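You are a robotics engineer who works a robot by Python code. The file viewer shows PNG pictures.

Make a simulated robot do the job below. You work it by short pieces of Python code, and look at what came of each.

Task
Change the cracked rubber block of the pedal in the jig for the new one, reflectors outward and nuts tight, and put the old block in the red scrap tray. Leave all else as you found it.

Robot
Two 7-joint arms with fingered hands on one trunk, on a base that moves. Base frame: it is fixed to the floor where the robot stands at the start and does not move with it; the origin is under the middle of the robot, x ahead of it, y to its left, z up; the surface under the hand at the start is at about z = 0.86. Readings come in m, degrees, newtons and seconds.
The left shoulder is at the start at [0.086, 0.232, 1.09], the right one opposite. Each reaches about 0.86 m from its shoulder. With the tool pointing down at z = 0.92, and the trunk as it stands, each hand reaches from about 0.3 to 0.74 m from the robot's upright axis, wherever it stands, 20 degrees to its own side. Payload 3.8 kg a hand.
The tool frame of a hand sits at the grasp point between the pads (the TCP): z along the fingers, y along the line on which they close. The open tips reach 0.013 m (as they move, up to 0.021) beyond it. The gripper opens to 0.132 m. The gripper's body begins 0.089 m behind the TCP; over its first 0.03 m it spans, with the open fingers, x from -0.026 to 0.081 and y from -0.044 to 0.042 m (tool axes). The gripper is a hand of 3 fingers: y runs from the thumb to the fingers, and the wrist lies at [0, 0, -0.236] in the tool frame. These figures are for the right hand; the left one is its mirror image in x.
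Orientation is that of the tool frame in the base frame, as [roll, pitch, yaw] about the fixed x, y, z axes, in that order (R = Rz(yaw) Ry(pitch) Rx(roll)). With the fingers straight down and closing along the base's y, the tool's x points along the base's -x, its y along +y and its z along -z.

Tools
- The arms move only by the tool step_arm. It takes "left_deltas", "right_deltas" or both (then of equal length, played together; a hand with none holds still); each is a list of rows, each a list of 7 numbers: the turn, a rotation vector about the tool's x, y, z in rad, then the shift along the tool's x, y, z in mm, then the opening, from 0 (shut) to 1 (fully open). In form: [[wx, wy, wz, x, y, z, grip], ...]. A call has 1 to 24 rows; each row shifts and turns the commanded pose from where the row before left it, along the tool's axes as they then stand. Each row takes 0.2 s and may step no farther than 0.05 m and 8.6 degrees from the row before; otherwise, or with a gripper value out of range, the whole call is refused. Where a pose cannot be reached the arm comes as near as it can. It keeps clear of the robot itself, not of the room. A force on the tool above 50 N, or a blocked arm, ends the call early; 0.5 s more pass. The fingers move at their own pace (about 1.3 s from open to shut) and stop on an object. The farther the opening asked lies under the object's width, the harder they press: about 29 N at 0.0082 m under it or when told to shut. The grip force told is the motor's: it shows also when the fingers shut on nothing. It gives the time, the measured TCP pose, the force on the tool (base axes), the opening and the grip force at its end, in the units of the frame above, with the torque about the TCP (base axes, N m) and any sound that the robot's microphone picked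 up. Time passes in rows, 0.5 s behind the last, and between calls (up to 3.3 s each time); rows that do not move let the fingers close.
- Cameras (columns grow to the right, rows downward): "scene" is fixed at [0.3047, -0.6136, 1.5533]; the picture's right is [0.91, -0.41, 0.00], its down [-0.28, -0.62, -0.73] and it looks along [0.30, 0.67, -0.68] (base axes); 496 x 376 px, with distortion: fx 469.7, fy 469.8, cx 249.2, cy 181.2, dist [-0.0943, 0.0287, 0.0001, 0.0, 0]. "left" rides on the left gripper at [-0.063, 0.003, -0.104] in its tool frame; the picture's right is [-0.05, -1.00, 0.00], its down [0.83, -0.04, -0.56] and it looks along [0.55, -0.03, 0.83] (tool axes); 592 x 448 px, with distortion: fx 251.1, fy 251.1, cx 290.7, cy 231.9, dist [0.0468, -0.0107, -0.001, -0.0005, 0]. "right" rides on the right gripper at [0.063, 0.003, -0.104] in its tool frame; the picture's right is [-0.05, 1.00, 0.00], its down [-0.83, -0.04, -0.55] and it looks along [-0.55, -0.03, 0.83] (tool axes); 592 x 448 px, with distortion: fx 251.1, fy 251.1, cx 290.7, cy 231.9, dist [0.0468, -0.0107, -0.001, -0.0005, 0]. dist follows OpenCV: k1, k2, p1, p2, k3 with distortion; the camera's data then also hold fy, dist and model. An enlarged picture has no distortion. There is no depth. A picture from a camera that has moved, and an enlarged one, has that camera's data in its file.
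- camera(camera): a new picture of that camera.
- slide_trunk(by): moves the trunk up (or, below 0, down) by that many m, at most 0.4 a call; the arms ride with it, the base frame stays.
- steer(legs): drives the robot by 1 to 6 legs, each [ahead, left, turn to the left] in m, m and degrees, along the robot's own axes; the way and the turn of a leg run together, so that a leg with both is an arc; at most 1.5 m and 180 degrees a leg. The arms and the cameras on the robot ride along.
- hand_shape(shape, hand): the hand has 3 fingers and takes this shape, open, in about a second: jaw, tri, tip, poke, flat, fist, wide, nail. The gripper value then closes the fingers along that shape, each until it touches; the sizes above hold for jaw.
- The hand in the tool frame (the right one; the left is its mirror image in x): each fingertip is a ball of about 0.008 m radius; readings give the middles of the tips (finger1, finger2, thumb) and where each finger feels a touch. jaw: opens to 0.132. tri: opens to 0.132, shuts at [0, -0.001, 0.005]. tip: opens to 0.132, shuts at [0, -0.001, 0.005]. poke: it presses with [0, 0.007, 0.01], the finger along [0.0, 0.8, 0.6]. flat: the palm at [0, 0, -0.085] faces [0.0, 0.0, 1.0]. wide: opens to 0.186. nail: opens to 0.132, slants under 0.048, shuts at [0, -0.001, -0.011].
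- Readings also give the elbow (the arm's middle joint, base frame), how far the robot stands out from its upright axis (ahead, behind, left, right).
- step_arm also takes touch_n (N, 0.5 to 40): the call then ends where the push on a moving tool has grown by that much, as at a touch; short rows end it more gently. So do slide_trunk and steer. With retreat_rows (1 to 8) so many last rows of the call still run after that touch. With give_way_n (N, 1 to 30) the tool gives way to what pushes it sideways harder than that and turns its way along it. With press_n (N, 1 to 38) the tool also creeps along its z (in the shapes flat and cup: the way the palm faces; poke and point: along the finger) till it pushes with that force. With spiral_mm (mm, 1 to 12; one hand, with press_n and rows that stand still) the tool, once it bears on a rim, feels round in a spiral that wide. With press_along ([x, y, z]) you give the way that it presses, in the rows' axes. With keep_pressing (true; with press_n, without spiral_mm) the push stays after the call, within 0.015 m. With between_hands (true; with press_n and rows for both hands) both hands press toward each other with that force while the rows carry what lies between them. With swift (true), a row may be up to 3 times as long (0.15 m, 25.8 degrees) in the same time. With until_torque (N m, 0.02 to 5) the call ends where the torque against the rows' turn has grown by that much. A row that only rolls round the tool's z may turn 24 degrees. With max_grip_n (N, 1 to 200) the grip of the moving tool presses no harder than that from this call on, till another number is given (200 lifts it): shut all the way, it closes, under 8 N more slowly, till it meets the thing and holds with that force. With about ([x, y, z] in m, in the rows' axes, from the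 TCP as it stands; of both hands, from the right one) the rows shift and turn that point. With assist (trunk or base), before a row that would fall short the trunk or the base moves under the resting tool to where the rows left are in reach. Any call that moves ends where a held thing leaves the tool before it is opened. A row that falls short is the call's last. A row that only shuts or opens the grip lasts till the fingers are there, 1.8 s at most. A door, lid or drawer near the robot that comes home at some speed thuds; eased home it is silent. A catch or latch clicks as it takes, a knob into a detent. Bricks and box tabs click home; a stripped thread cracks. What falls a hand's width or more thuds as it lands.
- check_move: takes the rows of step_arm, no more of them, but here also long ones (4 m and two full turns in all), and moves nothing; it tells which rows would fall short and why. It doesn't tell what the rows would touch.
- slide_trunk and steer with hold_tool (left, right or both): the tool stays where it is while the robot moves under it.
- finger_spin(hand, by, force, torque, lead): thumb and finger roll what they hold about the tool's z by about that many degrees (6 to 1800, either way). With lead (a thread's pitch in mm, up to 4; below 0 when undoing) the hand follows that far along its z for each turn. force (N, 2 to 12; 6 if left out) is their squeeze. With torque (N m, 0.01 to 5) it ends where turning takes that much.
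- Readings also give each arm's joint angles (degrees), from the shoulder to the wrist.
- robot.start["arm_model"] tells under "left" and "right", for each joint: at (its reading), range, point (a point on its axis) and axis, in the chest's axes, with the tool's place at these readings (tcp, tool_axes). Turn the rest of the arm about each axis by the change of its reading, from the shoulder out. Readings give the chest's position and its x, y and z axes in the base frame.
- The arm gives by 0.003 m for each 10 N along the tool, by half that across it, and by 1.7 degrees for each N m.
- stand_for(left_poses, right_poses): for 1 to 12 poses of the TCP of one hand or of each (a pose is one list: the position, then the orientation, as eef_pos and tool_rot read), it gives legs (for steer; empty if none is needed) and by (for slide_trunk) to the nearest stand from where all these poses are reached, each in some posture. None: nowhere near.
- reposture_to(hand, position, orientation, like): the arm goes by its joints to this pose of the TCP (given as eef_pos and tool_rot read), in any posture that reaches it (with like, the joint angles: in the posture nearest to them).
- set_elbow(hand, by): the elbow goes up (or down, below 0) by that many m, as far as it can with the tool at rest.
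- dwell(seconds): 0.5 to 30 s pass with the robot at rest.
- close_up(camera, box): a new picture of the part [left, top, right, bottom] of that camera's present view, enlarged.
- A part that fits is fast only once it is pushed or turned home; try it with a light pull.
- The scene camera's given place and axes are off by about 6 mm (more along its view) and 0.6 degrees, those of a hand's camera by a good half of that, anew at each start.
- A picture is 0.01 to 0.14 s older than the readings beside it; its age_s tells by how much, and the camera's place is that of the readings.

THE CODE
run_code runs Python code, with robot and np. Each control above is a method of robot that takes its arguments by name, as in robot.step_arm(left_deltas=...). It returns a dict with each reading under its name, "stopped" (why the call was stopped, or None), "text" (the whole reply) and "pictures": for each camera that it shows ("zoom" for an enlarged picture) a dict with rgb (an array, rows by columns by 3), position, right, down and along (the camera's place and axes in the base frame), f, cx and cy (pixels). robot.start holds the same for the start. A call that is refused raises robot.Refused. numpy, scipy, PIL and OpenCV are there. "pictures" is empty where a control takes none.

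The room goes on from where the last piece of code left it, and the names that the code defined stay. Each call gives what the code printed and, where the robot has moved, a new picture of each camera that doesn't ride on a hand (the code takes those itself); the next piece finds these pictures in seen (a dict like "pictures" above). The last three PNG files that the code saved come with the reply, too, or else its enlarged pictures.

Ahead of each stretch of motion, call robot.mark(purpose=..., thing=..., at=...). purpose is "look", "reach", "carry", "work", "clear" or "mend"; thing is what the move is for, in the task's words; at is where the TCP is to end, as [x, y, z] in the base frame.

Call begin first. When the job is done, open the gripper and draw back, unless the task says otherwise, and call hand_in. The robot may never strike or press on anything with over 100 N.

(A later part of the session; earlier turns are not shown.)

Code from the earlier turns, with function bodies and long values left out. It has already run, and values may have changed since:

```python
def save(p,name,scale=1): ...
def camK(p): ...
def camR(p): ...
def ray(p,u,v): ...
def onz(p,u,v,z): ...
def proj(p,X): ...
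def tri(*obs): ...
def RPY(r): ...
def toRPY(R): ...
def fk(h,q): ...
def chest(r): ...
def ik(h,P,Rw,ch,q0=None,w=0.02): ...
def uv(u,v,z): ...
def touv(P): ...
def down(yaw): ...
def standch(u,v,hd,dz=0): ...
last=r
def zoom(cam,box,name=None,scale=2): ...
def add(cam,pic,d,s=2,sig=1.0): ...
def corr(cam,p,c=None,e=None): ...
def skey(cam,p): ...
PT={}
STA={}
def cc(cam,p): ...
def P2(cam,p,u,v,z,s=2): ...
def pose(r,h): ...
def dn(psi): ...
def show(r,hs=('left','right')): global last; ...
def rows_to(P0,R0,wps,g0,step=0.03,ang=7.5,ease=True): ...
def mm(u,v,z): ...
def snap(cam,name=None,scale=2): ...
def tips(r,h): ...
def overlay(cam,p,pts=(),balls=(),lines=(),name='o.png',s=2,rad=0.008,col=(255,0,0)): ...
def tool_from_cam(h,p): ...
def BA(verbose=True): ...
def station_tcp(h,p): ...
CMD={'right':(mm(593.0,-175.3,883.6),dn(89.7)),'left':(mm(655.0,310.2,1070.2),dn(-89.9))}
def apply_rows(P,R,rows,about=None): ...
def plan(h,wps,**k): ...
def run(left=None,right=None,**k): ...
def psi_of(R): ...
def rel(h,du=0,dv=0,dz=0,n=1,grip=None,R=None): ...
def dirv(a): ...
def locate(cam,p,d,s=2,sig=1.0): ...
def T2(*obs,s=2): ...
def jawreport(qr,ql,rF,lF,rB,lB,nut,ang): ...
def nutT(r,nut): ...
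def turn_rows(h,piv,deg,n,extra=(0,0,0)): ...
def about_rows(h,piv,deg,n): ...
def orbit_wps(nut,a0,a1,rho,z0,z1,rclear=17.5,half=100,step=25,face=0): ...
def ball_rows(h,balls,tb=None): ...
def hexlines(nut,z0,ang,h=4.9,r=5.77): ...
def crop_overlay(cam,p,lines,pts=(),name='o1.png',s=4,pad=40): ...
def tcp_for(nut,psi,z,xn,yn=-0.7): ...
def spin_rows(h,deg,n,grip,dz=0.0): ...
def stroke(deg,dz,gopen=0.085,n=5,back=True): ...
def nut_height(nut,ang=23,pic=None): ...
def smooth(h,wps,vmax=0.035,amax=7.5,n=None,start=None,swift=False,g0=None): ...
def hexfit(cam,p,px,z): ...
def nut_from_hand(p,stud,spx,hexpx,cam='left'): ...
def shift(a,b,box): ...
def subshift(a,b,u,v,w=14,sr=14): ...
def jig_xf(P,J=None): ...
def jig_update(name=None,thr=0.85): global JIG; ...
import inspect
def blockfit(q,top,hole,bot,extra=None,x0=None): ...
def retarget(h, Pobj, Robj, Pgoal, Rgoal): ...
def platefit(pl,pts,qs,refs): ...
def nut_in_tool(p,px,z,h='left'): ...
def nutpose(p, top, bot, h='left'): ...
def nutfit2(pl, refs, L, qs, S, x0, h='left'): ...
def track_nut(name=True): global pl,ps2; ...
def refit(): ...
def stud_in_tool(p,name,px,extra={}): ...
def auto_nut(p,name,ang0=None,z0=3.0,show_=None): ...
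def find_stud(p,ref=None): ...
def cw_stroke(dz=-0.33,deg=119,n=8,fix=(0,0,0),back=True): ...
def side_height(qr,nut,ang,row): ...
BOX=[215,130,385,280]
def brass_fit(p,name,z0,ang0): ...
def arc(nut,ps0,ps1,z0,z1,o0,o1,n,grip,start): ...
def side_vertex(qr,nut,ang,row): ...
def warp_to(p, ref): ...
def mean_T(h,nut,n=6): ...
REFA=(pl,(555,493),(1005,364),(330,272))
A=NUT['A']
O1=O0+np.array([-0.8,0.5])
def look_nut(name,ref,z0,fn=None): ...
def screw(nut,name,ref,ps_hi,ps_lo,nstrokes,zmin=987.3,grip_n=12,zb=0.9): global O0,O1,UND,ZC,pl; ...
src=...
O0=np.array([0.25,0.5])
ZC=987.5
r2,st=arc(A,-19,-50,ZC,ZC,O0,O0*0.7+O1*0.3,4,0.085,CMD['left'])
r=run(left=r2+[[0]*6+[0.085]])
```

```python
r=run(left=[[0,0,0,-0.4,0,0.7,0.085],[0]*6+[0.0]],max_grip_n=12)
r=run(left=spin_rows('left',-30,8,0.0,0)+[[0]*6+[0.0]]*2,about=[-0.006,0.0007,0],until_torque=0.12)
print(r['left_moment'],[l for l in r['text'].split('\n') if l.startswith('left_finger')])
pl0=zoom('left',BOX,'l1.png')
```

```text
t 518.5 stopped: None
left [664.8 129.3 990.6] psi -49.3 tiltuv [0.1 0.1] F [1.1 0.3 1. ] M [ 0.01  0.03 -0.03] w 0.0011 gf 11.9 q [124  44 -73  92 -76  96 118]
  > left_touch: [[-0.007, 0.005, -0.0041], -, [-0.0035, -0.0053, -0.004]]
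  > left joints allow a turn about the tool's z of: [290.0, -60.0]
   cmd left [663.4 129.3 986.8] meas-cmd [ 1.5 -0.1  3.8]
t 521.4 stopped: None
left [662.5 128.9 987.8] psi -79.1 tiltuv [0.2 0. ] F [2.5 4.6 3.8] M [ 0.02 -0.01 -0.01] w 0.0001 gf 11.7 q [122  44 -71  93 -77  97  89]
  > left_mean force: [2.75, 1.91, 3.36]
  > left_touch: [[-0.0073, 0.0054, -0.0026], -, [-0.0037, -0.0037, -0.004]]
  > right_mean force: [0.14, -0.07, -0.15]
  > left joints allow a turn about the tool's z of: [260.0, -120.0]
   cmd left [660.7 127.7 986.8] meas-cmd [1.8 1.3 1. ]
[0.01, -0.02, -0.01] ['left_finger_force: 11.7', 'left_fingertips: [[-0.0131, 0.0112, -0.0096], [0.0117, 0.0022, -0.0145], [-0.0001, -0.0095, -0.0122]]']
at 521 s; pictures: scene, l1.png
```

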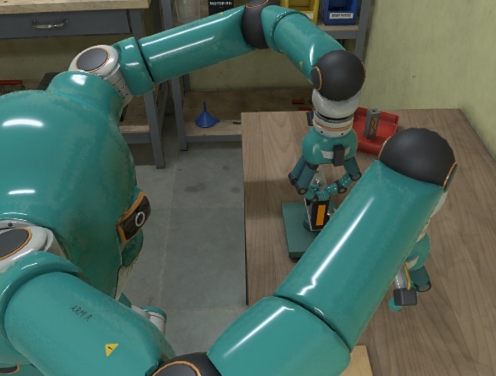

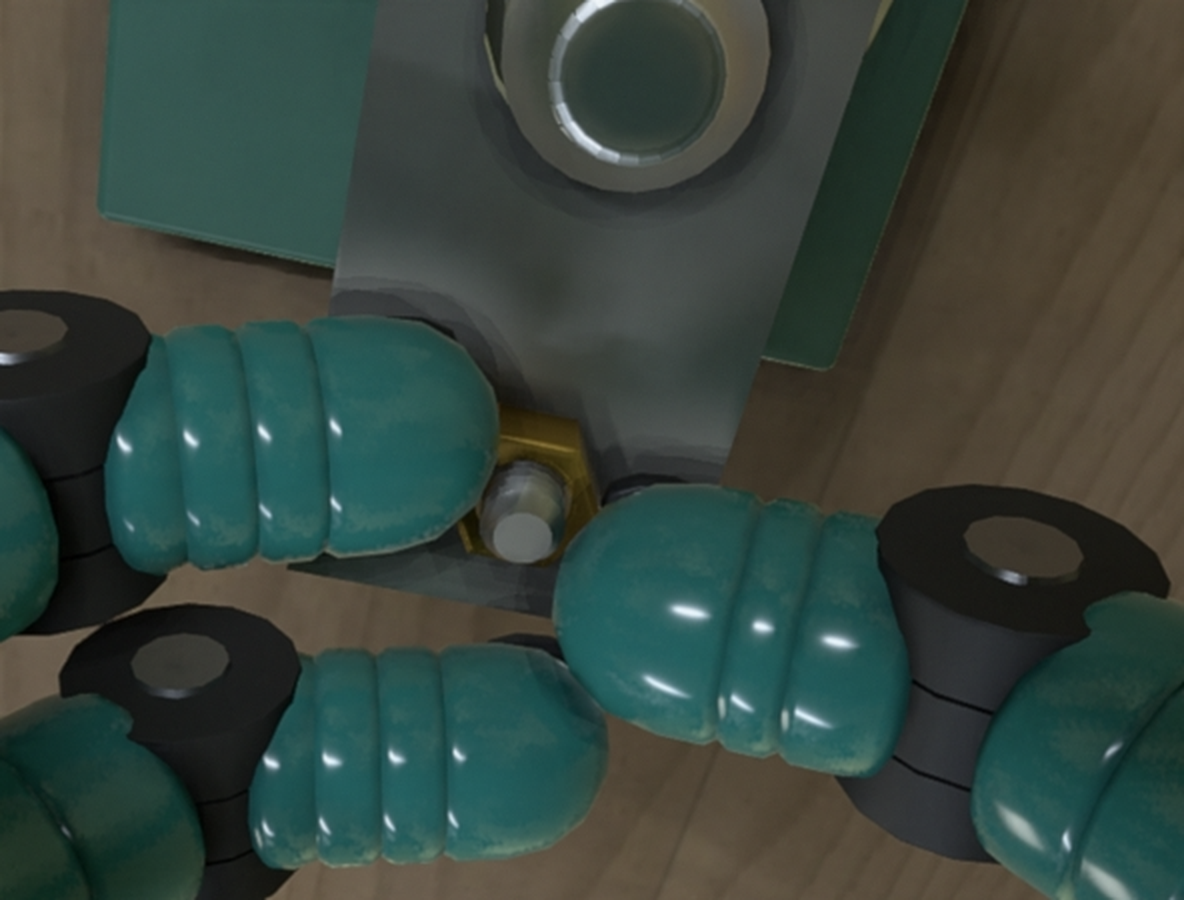

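```python
robot.mark(purpose='clear',thing='nut of the new block',at=[float(x) for x in mm(660,235,1040)])
rows=rel('left',dz=1.0,n=1,grip=0.12)+rel('left',dz=1.0,n=1,grip=0.12)
st=apply_rows(*CMD['left'],rows)
rows+=smooth('left',[(660.7,128,1005,-79,0.12),(660,160,1030,-83,0.14),(659,235,1040,-88.7,0.2)],vmax=0.02,start=st,g0=0.12)
r=run(left=rows)
pl=zoom('left',[215,20,385,170],'l0.png')
pr=zoom('right',[300,378,355,428],'r1.png')
ps2=zoom('scene',[300,160,340,200],'s2.png')
```

```text
t 524.1 stopped: None
left [ 659.6  237.2 1043. ] psi -87.8 tiltuv [ 0.1 -0.3] F [-0.1 -0.8  0.1] M [-0.01 -0.01 -0.02] w 0.0242 gf 0.1 q [121  61 -66 100 -72 103  72]
  > left joints allow a turn about the tool's z of: [240.0, -100.0]
   cmd left [ 659.  235. 1040.] meas-cmd [0.6 2.2 3. ]
at 524 s; pictures: scene, l0.png, r1.png, s2.png
```

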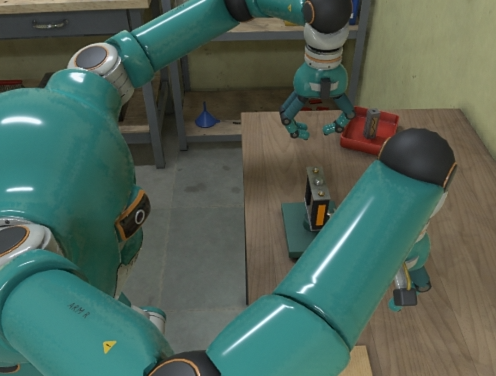

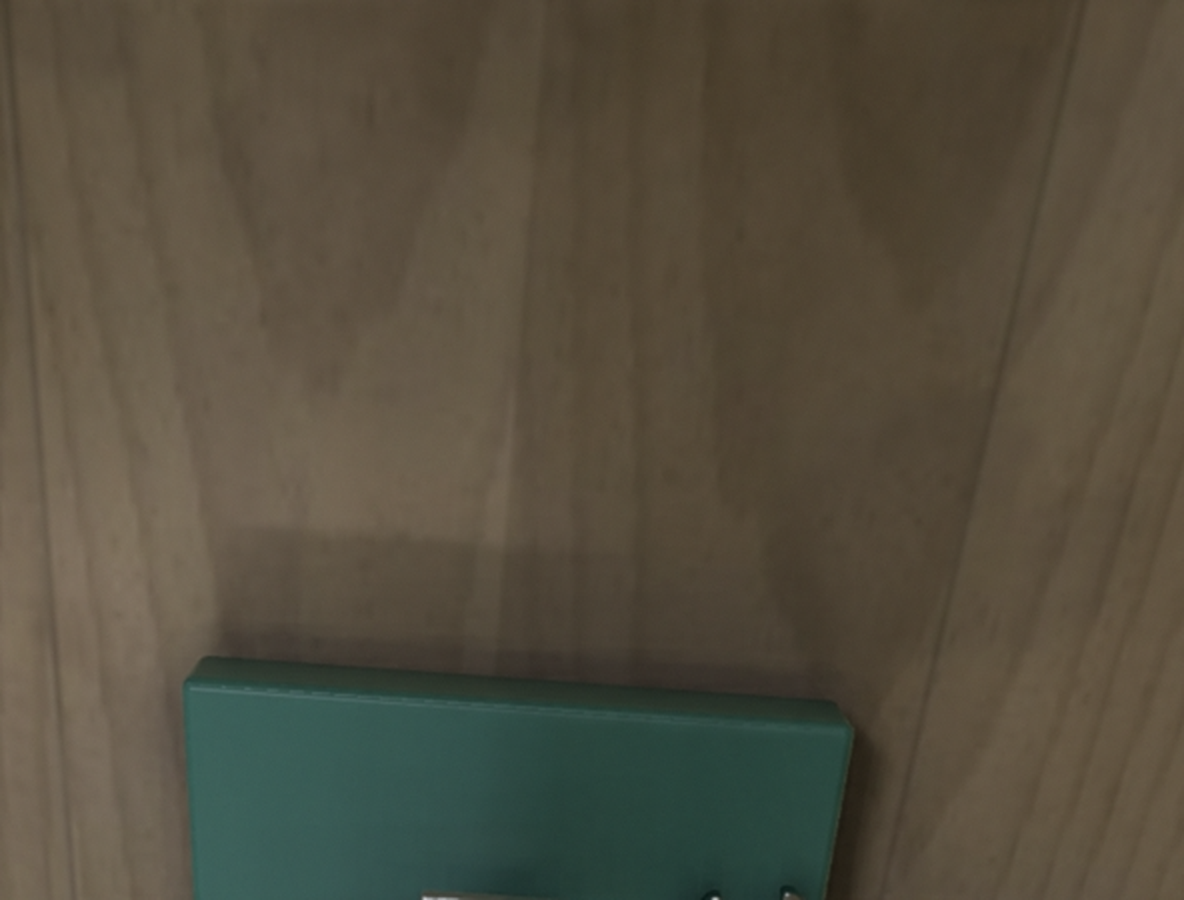

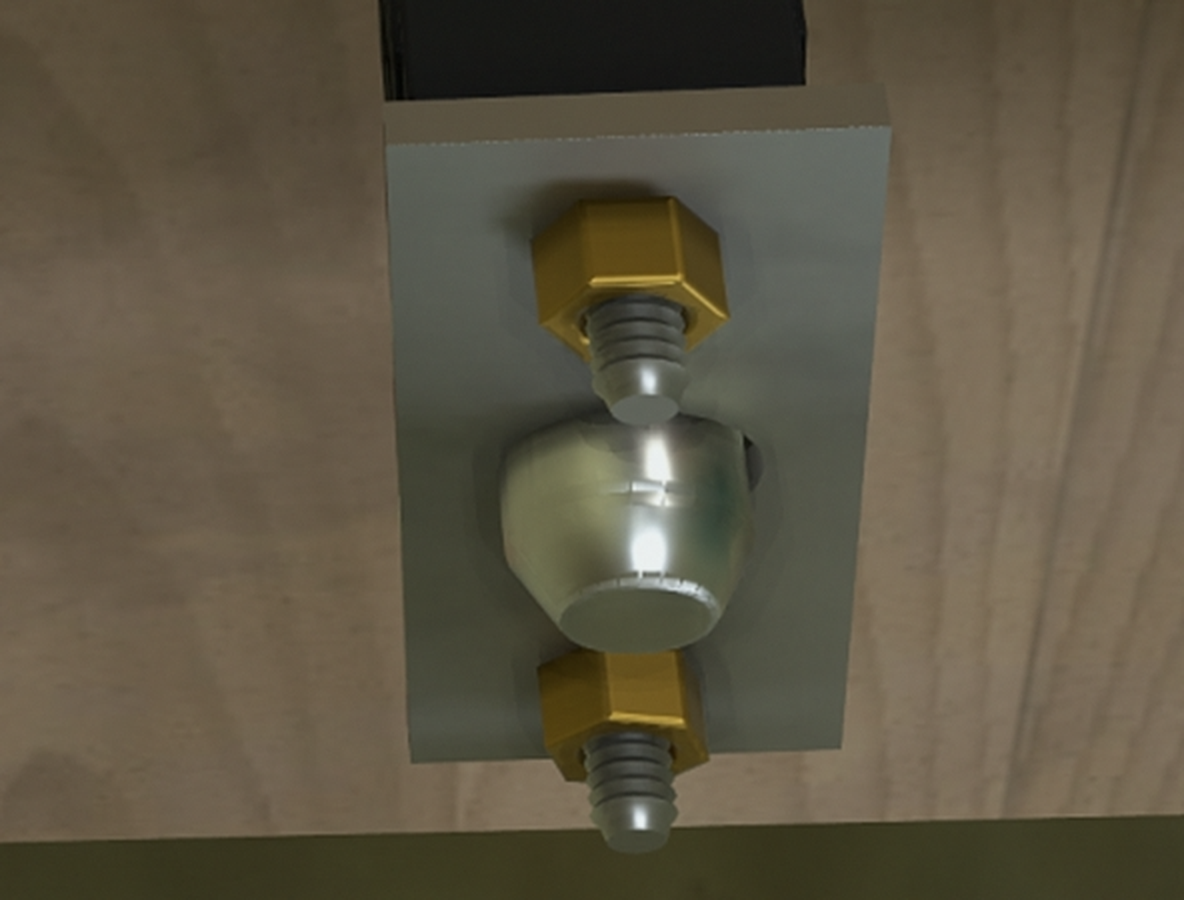

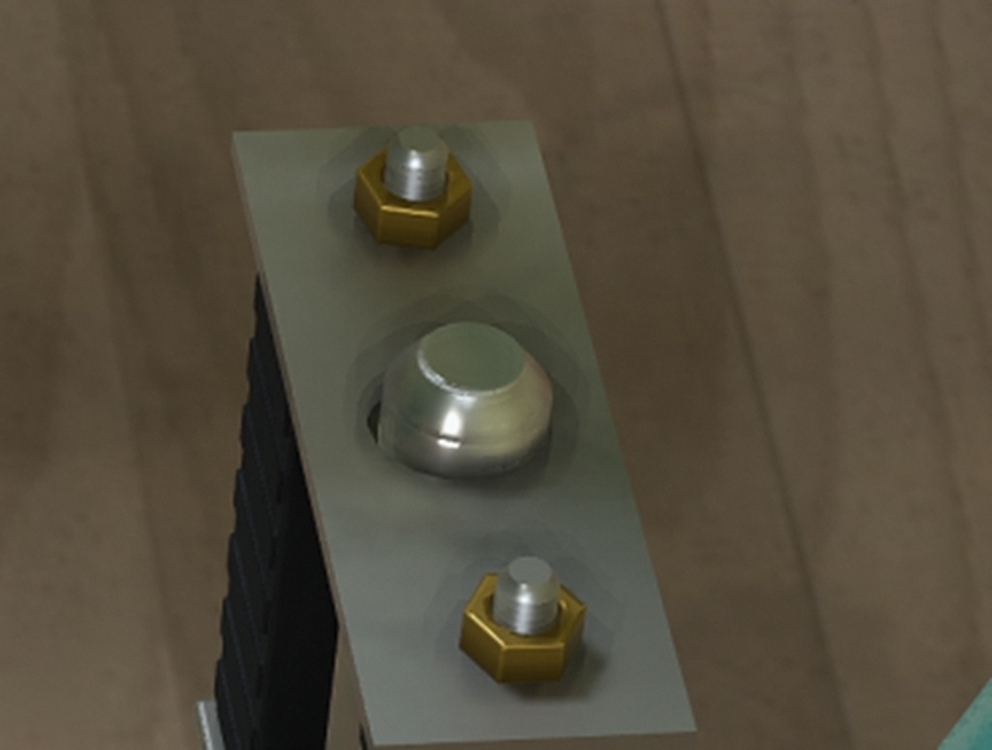

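```python
from PIL import Image
s0=robot.camera(camera='scene')['pictures']['scene']
r0=robot.camera(camera='right')['pictures']['right']
l0=robot.camera(camera='left')['pictures']['left']
for n,p in [('s0',s0),('r0',r0),('l0',l0)]:
    im=Image.fromarray(p['rgb']);im.resize((im.width*2,im.height*2),Image.LANCZOS).save(n+'.png')
```

```text
at 524 s; pictures: s0.png, r0.png, l0.png
```

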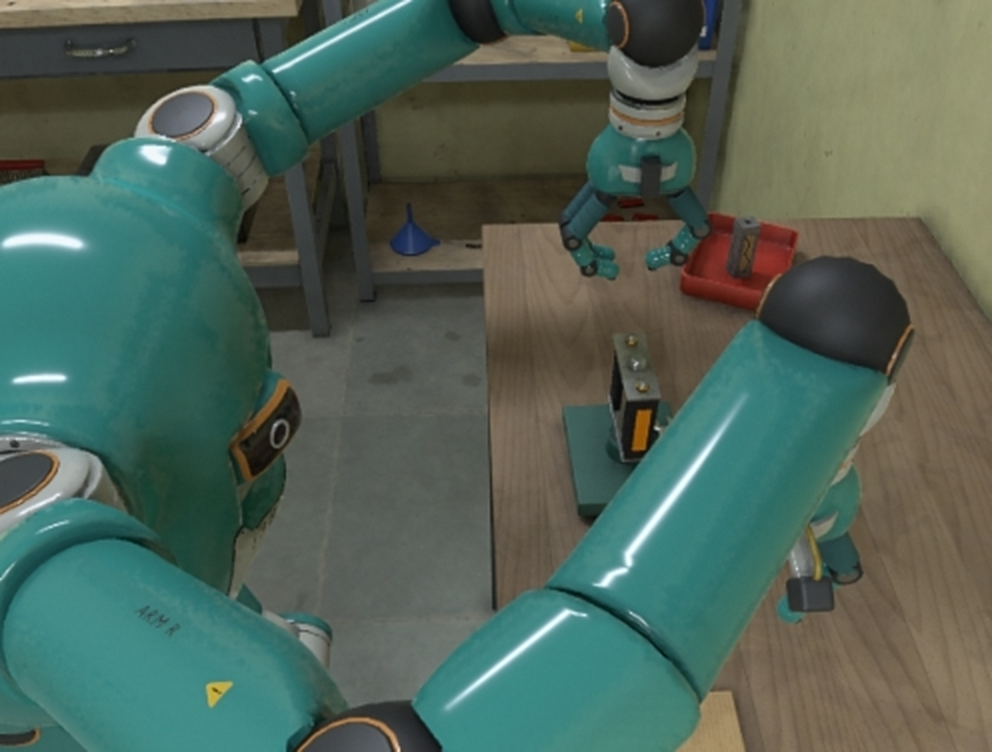

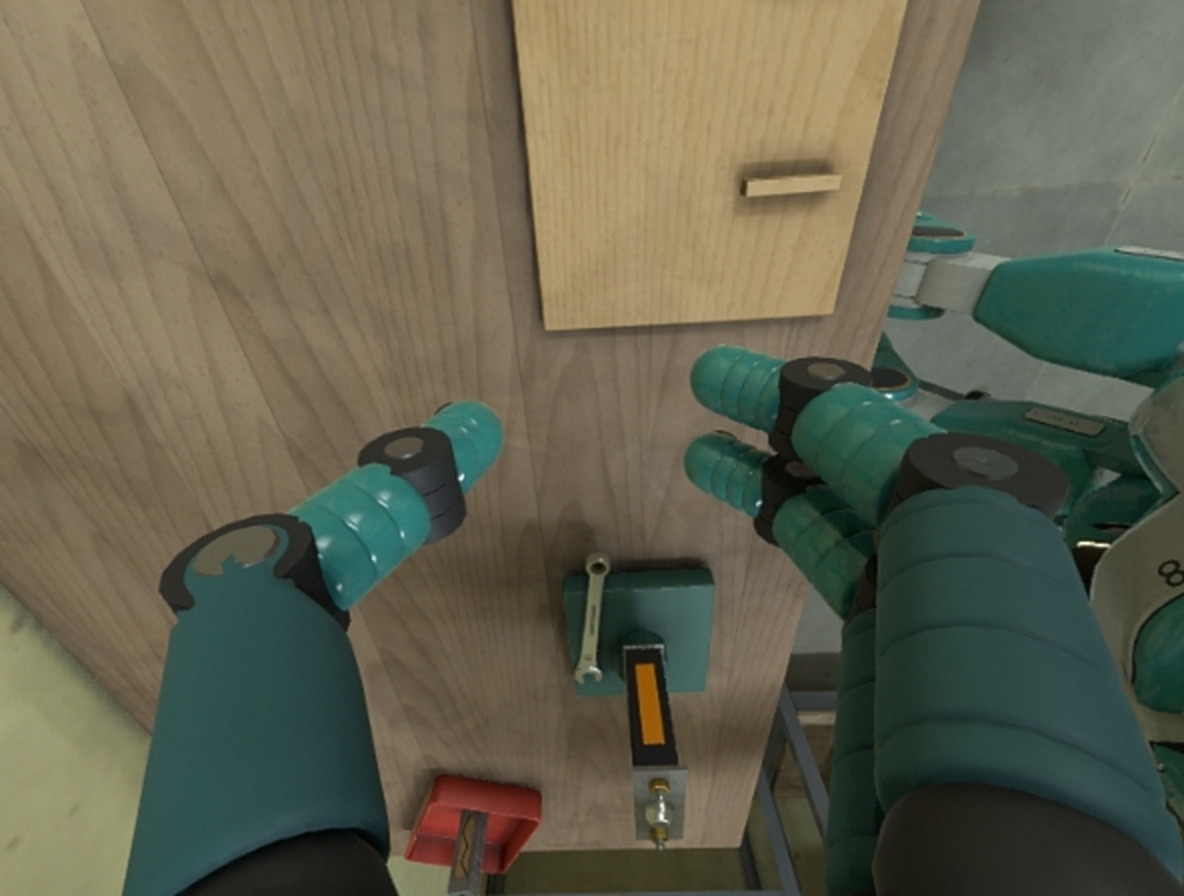

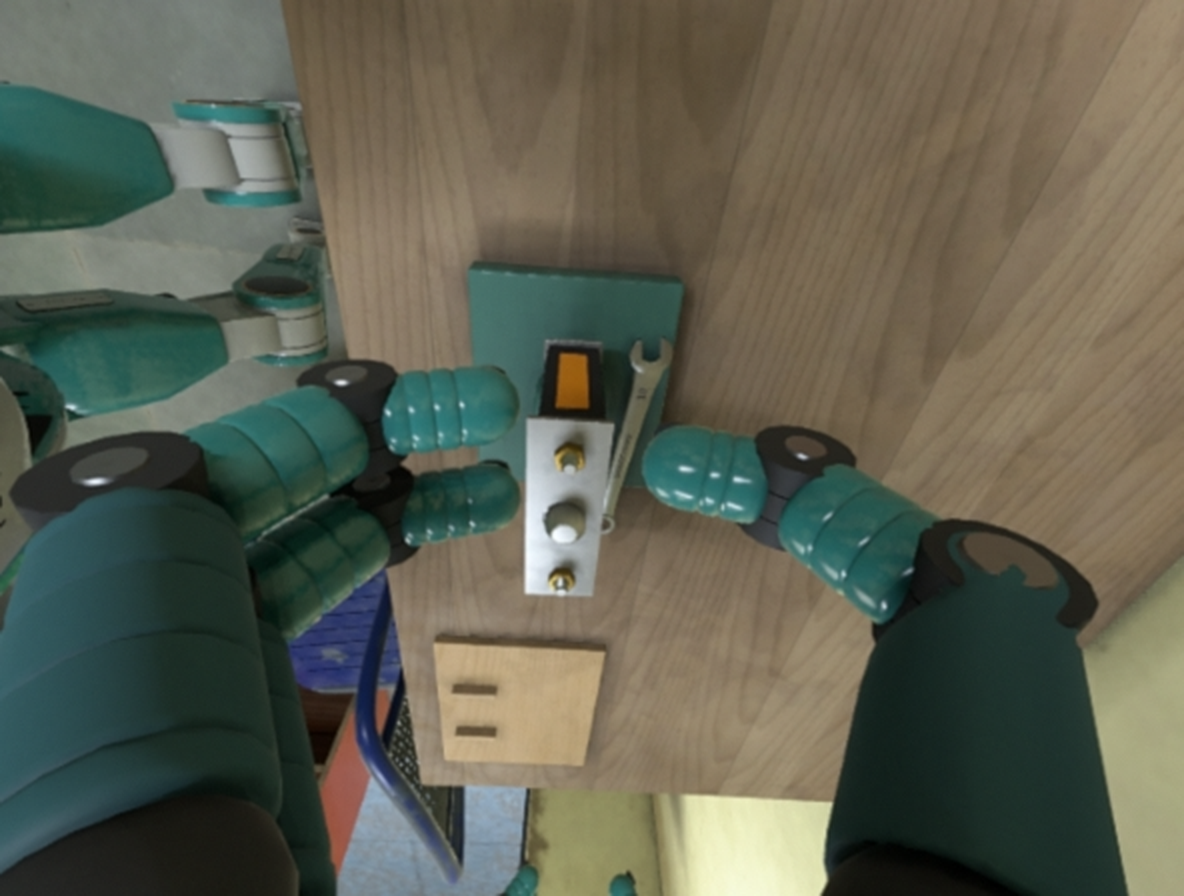

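```python
zr=zoom('right',[272,268,362,358],'zr')
zl=zoom('left',[270,160,350,275],'zl')
zl2=zoom('left',[260,195,312,305],'zl2')
print(zr['rgb'].shape,zl['rgb'].shape)
print([k for k in STA.keys()][-6:])
print(skey('right',zr) in STA, skey('left',zl) in STA)
```

```text
Traceback (most recent call last):
  File "code181", line 2, in <module>
    zr=zoom('right',[272,268,362,358],'zr')
  File "code8", line 4, in zoom
    if name: save(Z,name,scale)
             ~~~~^^^^^^^^^^^^^^
  File "code1", line 7, in save
    im.save(name)
    ~~~~~~~^^^^^^
ValueError: unknown file extension:
at 524 s; pictures: 634_zoom.png
```

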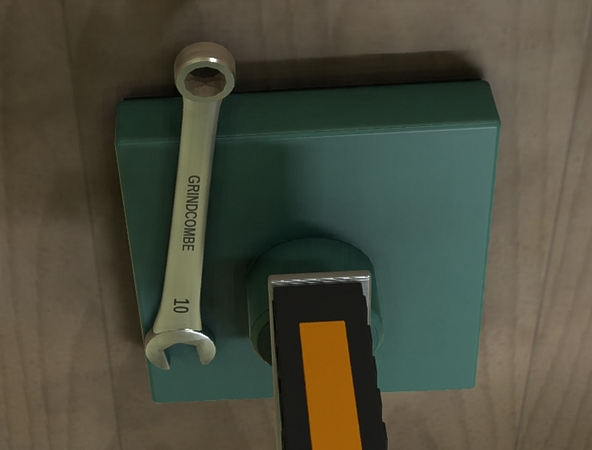

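```python
zr=zoom('right',[272,268,362,358],'zr.png')
zl=zoom('left',[270,160,350,275],'zl.png')
print(zr['rgb'].shape,zl['rgb'].shape)
print(skey('right',zr) in STA, skey('left',zl) in STA, STA.get(skey('right',zr)), STA.get(skey('left',zl)))
```

```text
(450, 592, 3) (450, 592, 3)
False False None None
at 524 s; pictures: zr.png, zl.png
```

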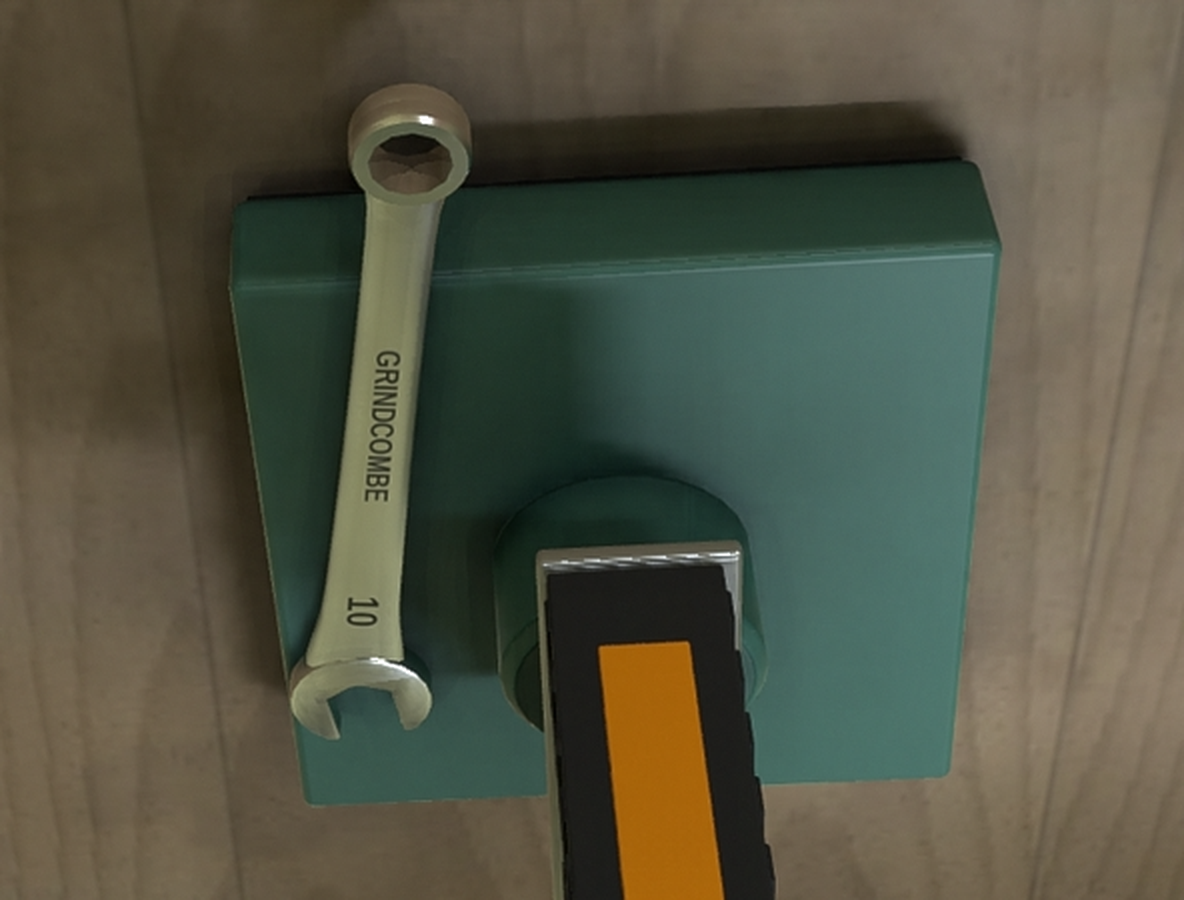

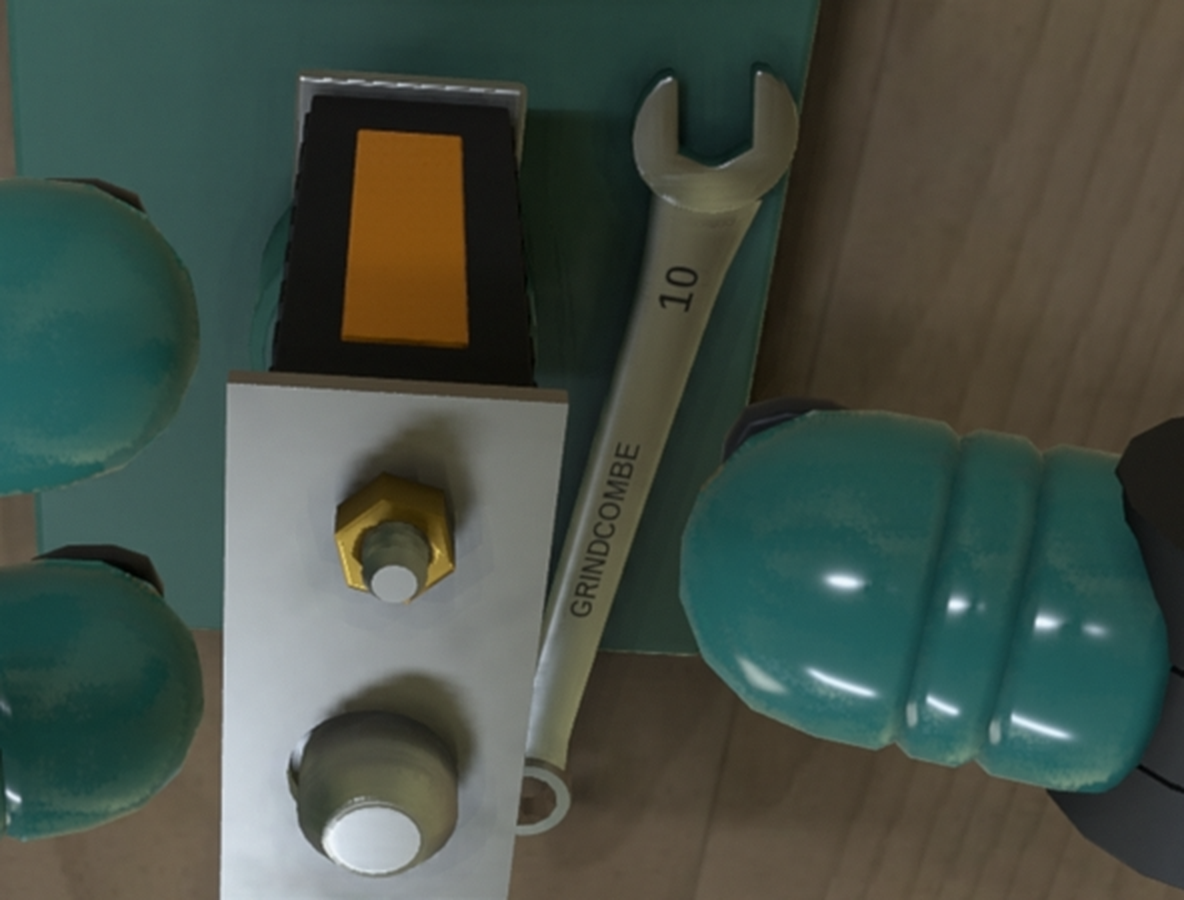

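```python
qr=cc('right',zr);ql=cc('left',zl)
def px(q,P): return ((proj(q,P)+.5)*2-.5).round(1)
print('left pred sB,dome',px(ql,[PT['sB'],PT['dome']]))
print('ring',T2((qr,410,163),(ql,531,799)))
print('root (far side, +u)',T2((qr,327,699),(ql,753,147)),'root -u',T2((qr,393,691),(ql,679,150)))
print('tip +u',T2((qr,335,739),(ql,756,69)),'tip -u',T2((qr,406,729),(ql,675,75)))
print('G',T2((qr,388,351),(ql,580,616)),'E',T2((qr,376,501),(ql,628,444)))
for z in (.881,.883,.885): print(z,P2('right',zr,410,163,z).round(1),P2('left',zl,531,799,z).round(1))
print('base corners',[P2('right',zr,*p,.878).round(1) for p in [(233,289),(998,247),(950,776),(306,803)]])
show(last)
```

```text
left pred sB,dome [[398.3 581.3]
 [379.7 838. ]]
ring (array([688.8702,  72.319 , 886.0467]), [0.0, 0.0])
root (far side, +u) (array([706.4732, 192.2806, 885.2286]), [0.45, 0.45]) root -u (array([696.0752, 190.9486, 885.1734]), [0.16, 0.16])
tip +u (array([705.373 , 203.2793, 885.0838]), [0.88, 0.88]) tip -u (array([694.1508, 201.4878, 885.0165]), [0.42, 0.42])
G (array([692.9884, 110.6532, 884.8934]), [0.51, 0.51]) E (array([696.1681, 143.4449, 885.1598]), [0.59, 0.59])
0.881 [688.9  77.4 881. ] [689.6  67.9 881. ]
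0.883 [688.9  75.4 883. ] [689.3  69.7 883. ]
0.885 [688.9  73.4 885. ] [689.   71.4 885. ]
base corners [array([715.4, 104.3, 878. ]), array([606.1, 102. , 878. ]), array([602.9, 231.2, 878. ]), array([712.8, 232.8, 878. ])]
t 524.1 stopped: None
left [ 659.6  237.2 1043. ] psi -87.8 tiltuv [ 0.1 -0.3] F [-0.1 -0.8  0.1] M [-0.01 -0.01 -0.02] w 0.0242 gf 0.1 q [121  61 -66 100 -72 103  72]
right [ 685.2 -116.2 1028.9] psi -90.1 tiltuv [-0.4 -0.2] F [ 0.2  0.7 -0.6] M [-0.02  0.04  0.01] w 0.0436 gf 0.1 q [125  74 -80  97 -70  97  51]
  > left joints allow a turn about the tool's z of: [240.0, -100.0]
at 524 s; pictures: none, as the robot has not moved
```

```python
ring=np.array([688.9,72.3]);psiG=-73
tg=ring-2.3*dirv(psiG-90)
robot.mark(purpose='reach',thing='spanner',at=[float(x) for x in mm(*tg,886.4)])
rows=smooth('right',[(689,35,965,-78,0.25),(tg[0],tg[1],912,psiG,0.19)],vmax=0.03)
print(len(rows),robot.check_move(right_deltas=rows)['text'][:300])
last=run(right=rows)
zr=zoom('right',[215,170,385,400],'zr.png')
r1=snap('right','r1.png')
print({k:v for k,v in last.items() if 'tip' in k or 'finger' in k})
```

```text
11 every row is in reach
right fingertips at the last pose, as now bent (base frame): [[0.635, -0.21, 0.904], [0.638, -0.186, 0.904], [0.697, -0.204, 0.905]]
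t 526.8 stopped: None
right [691.9  71.  910.1] psi -73.2 tiltuv [-0.7 -0.2] F [ 1.1  0.1 -0.8] M [ 0.02 -0.05 -0.02] w 0.0234 gf 0.1 q [122  46 -83  91 -78  86  54]
  > right joints allow a turn about the tool's z of: [120.0, -220.0]
   cmd right [691.1  73.  912. ] meas-cmd [ 0.8 -2.  -1.9]
{'left_finger_force': 0.0, 'left_fingertips': [[-0.0118, 0.021, -0.0109], [0.0128, 0.0208, -0.0107], [0.0003, -0.0214, -0.0118]], 'right_finger_force': 0.1, 'right_fingertips': [[0.0114, 0.0204, 0.0051], [-0.0118, 0.0196, 0.005], [-0.0001, -0.0193, 0.0034]]}
at 527 s; pictures: scene, zr.png, r1.png
```

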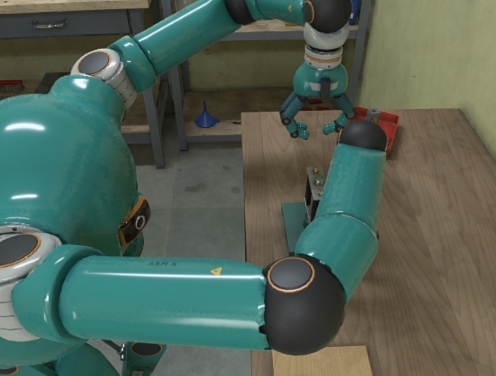

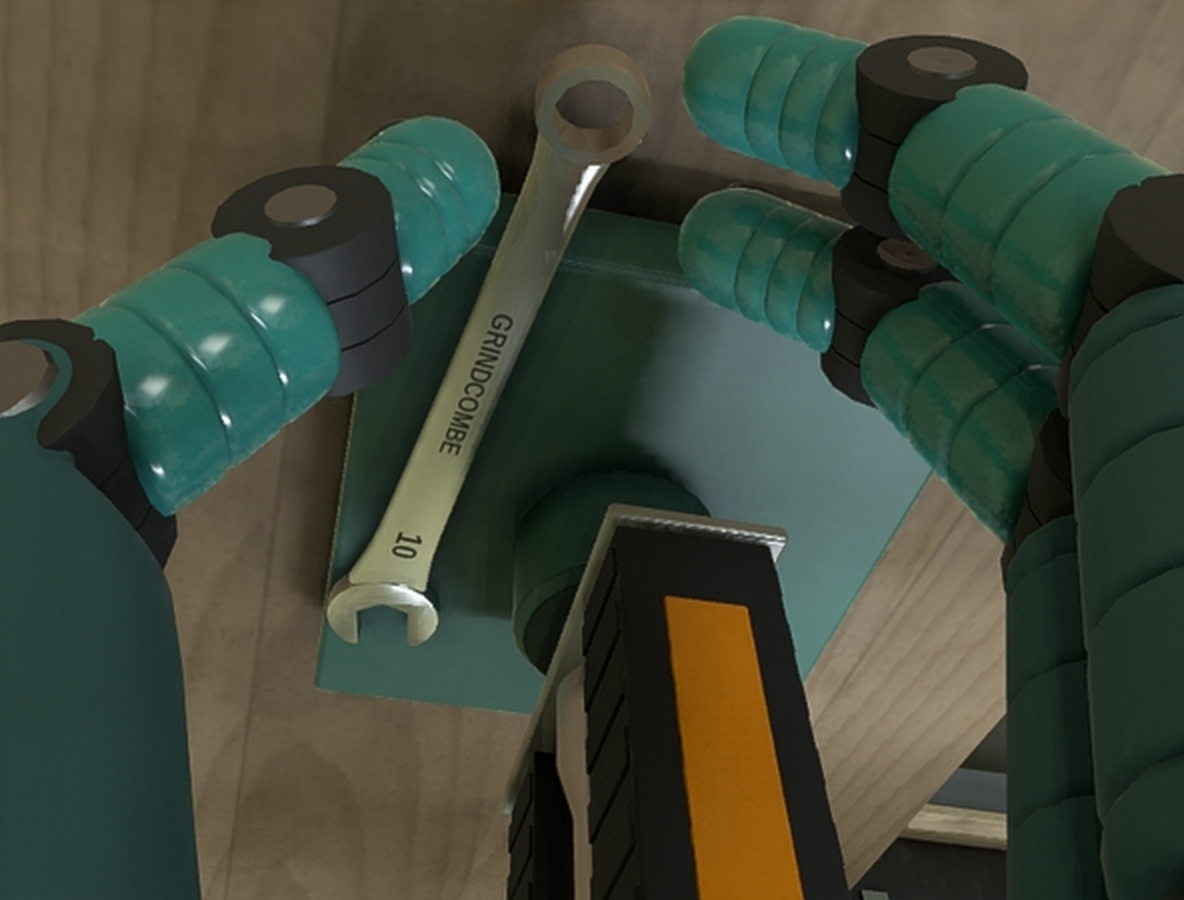

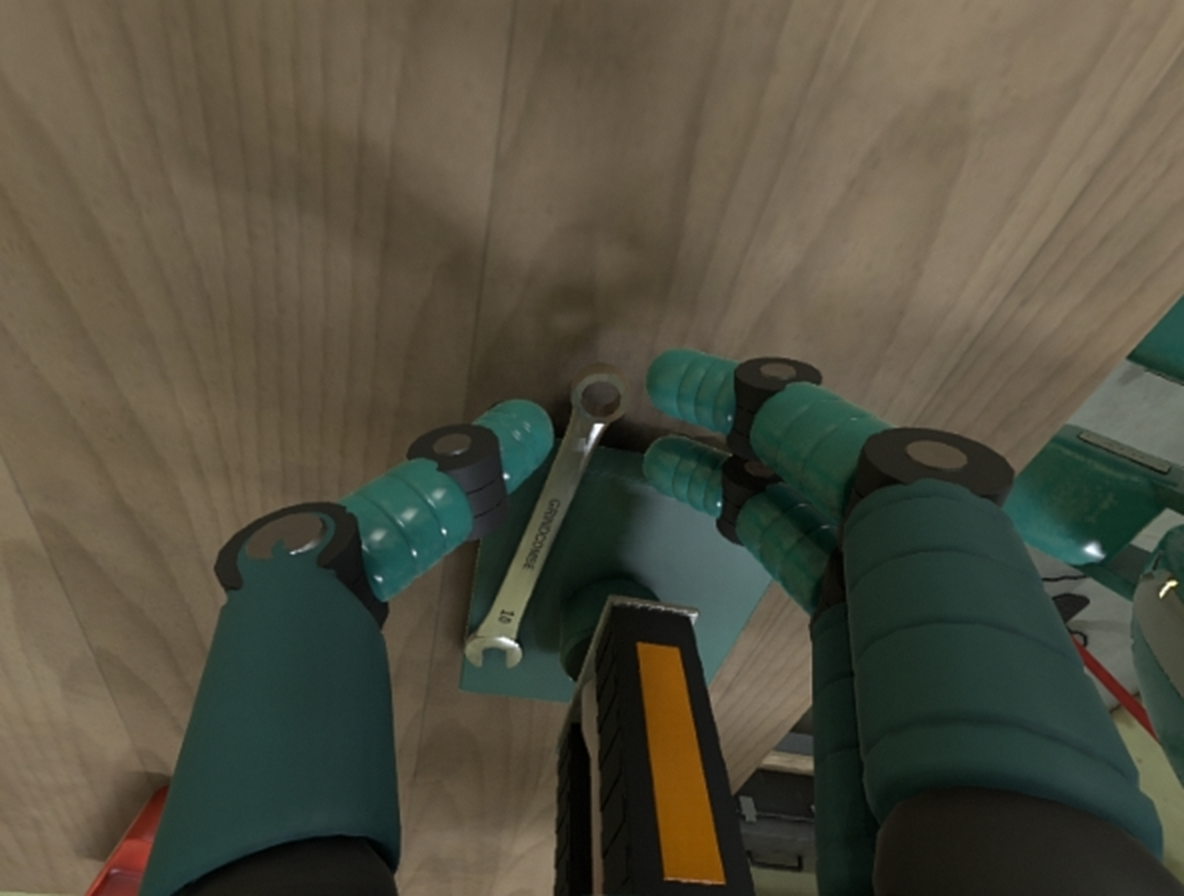

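```python
qr0=qr
q1=cc('right',zr)
# station from spanner/base features known from the former pictures
PT['spR']=mm(688.87,72.32,886.0);PT['spRootU']=mm(706.47,192.28,885.2);PT['spRootD']=mm(696.08,190.95,885.2)
print('ring tri with left',T2((q1,594,113),(ql,531,799)),'with former right',T2((q1,594,113),(qr0,410,163)))
print('roots',T2((q1,356,615),(ql,753,147)),T2((q1,407,615),(ql,679,150)))
zz=zoom('right',[270,172,330,222],'zz.png')
```

```text
ring tri with left (array([688.7778,  70.7174, 884.3093]), [0.35, 0.35]) with former right (array([689.0954,  68.0604, 890.072 ]), [0.3, 0.3])
roots (array([706.4728, 191.9403, 884.3245]), [0.26, 0.26]) (array([696.3346, 190.3993, 883.7679]), [0.19, 0.19])
at 527 s; pictures: zz.png
```

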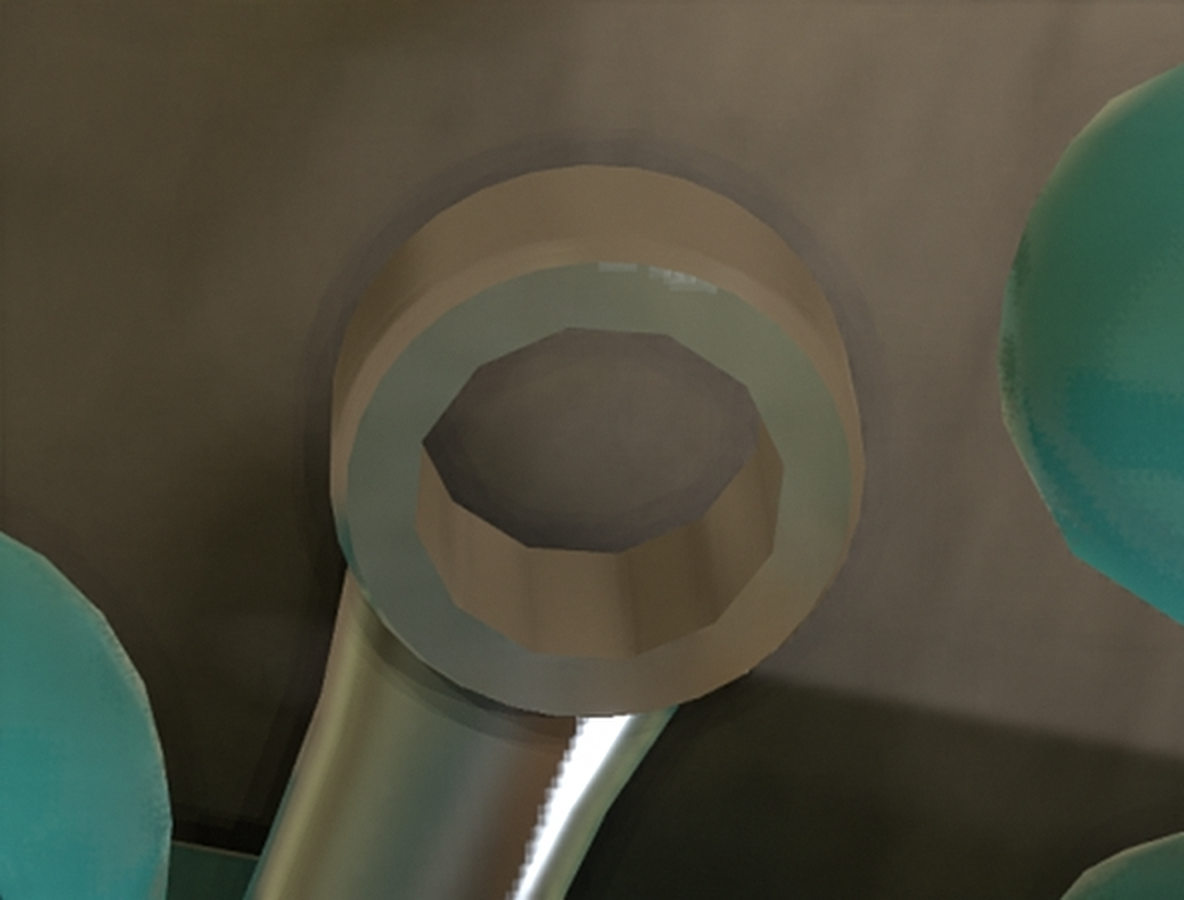

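```python
c=touv(CMD['right'][0])*1000
rows=smooth('right',[(c[0]-0.9,c[1]+0.5,c[2]-25,psiG,0.15)],vmax=0.01)
last=run(right=rows)
zr=zoom('right',[250,175,350,255],'zr.png')
zl=zoom('left',[280,235,340,285],'zl.png')
print(last['right_fingertips'])
```

```text
t 528.3 stopped: None
right [690.5  73.8 884.7] psi -73.3 tiltuv [-0.7 -0.2] F [ 0.5 -0.6  0.3] M [-0.03  0.03 -0.01] w 0.0197 gf 0.1 q [120  45 -84  92 -80  84  54]
  > right joints allow a turn about the tool's z of: [120.0, -220.0]
   cmd right [690.2  73.5 887. ] meas-cmd [ 0.3  0.3 -2.3]
[[0.0117, 0.0179, 0.005], [-0.0118, 0.017, 0.0044], [-0.0001, -0.0191, 0.0049]]
at 528 s; pictures: scene, zr.png, zl.png
```

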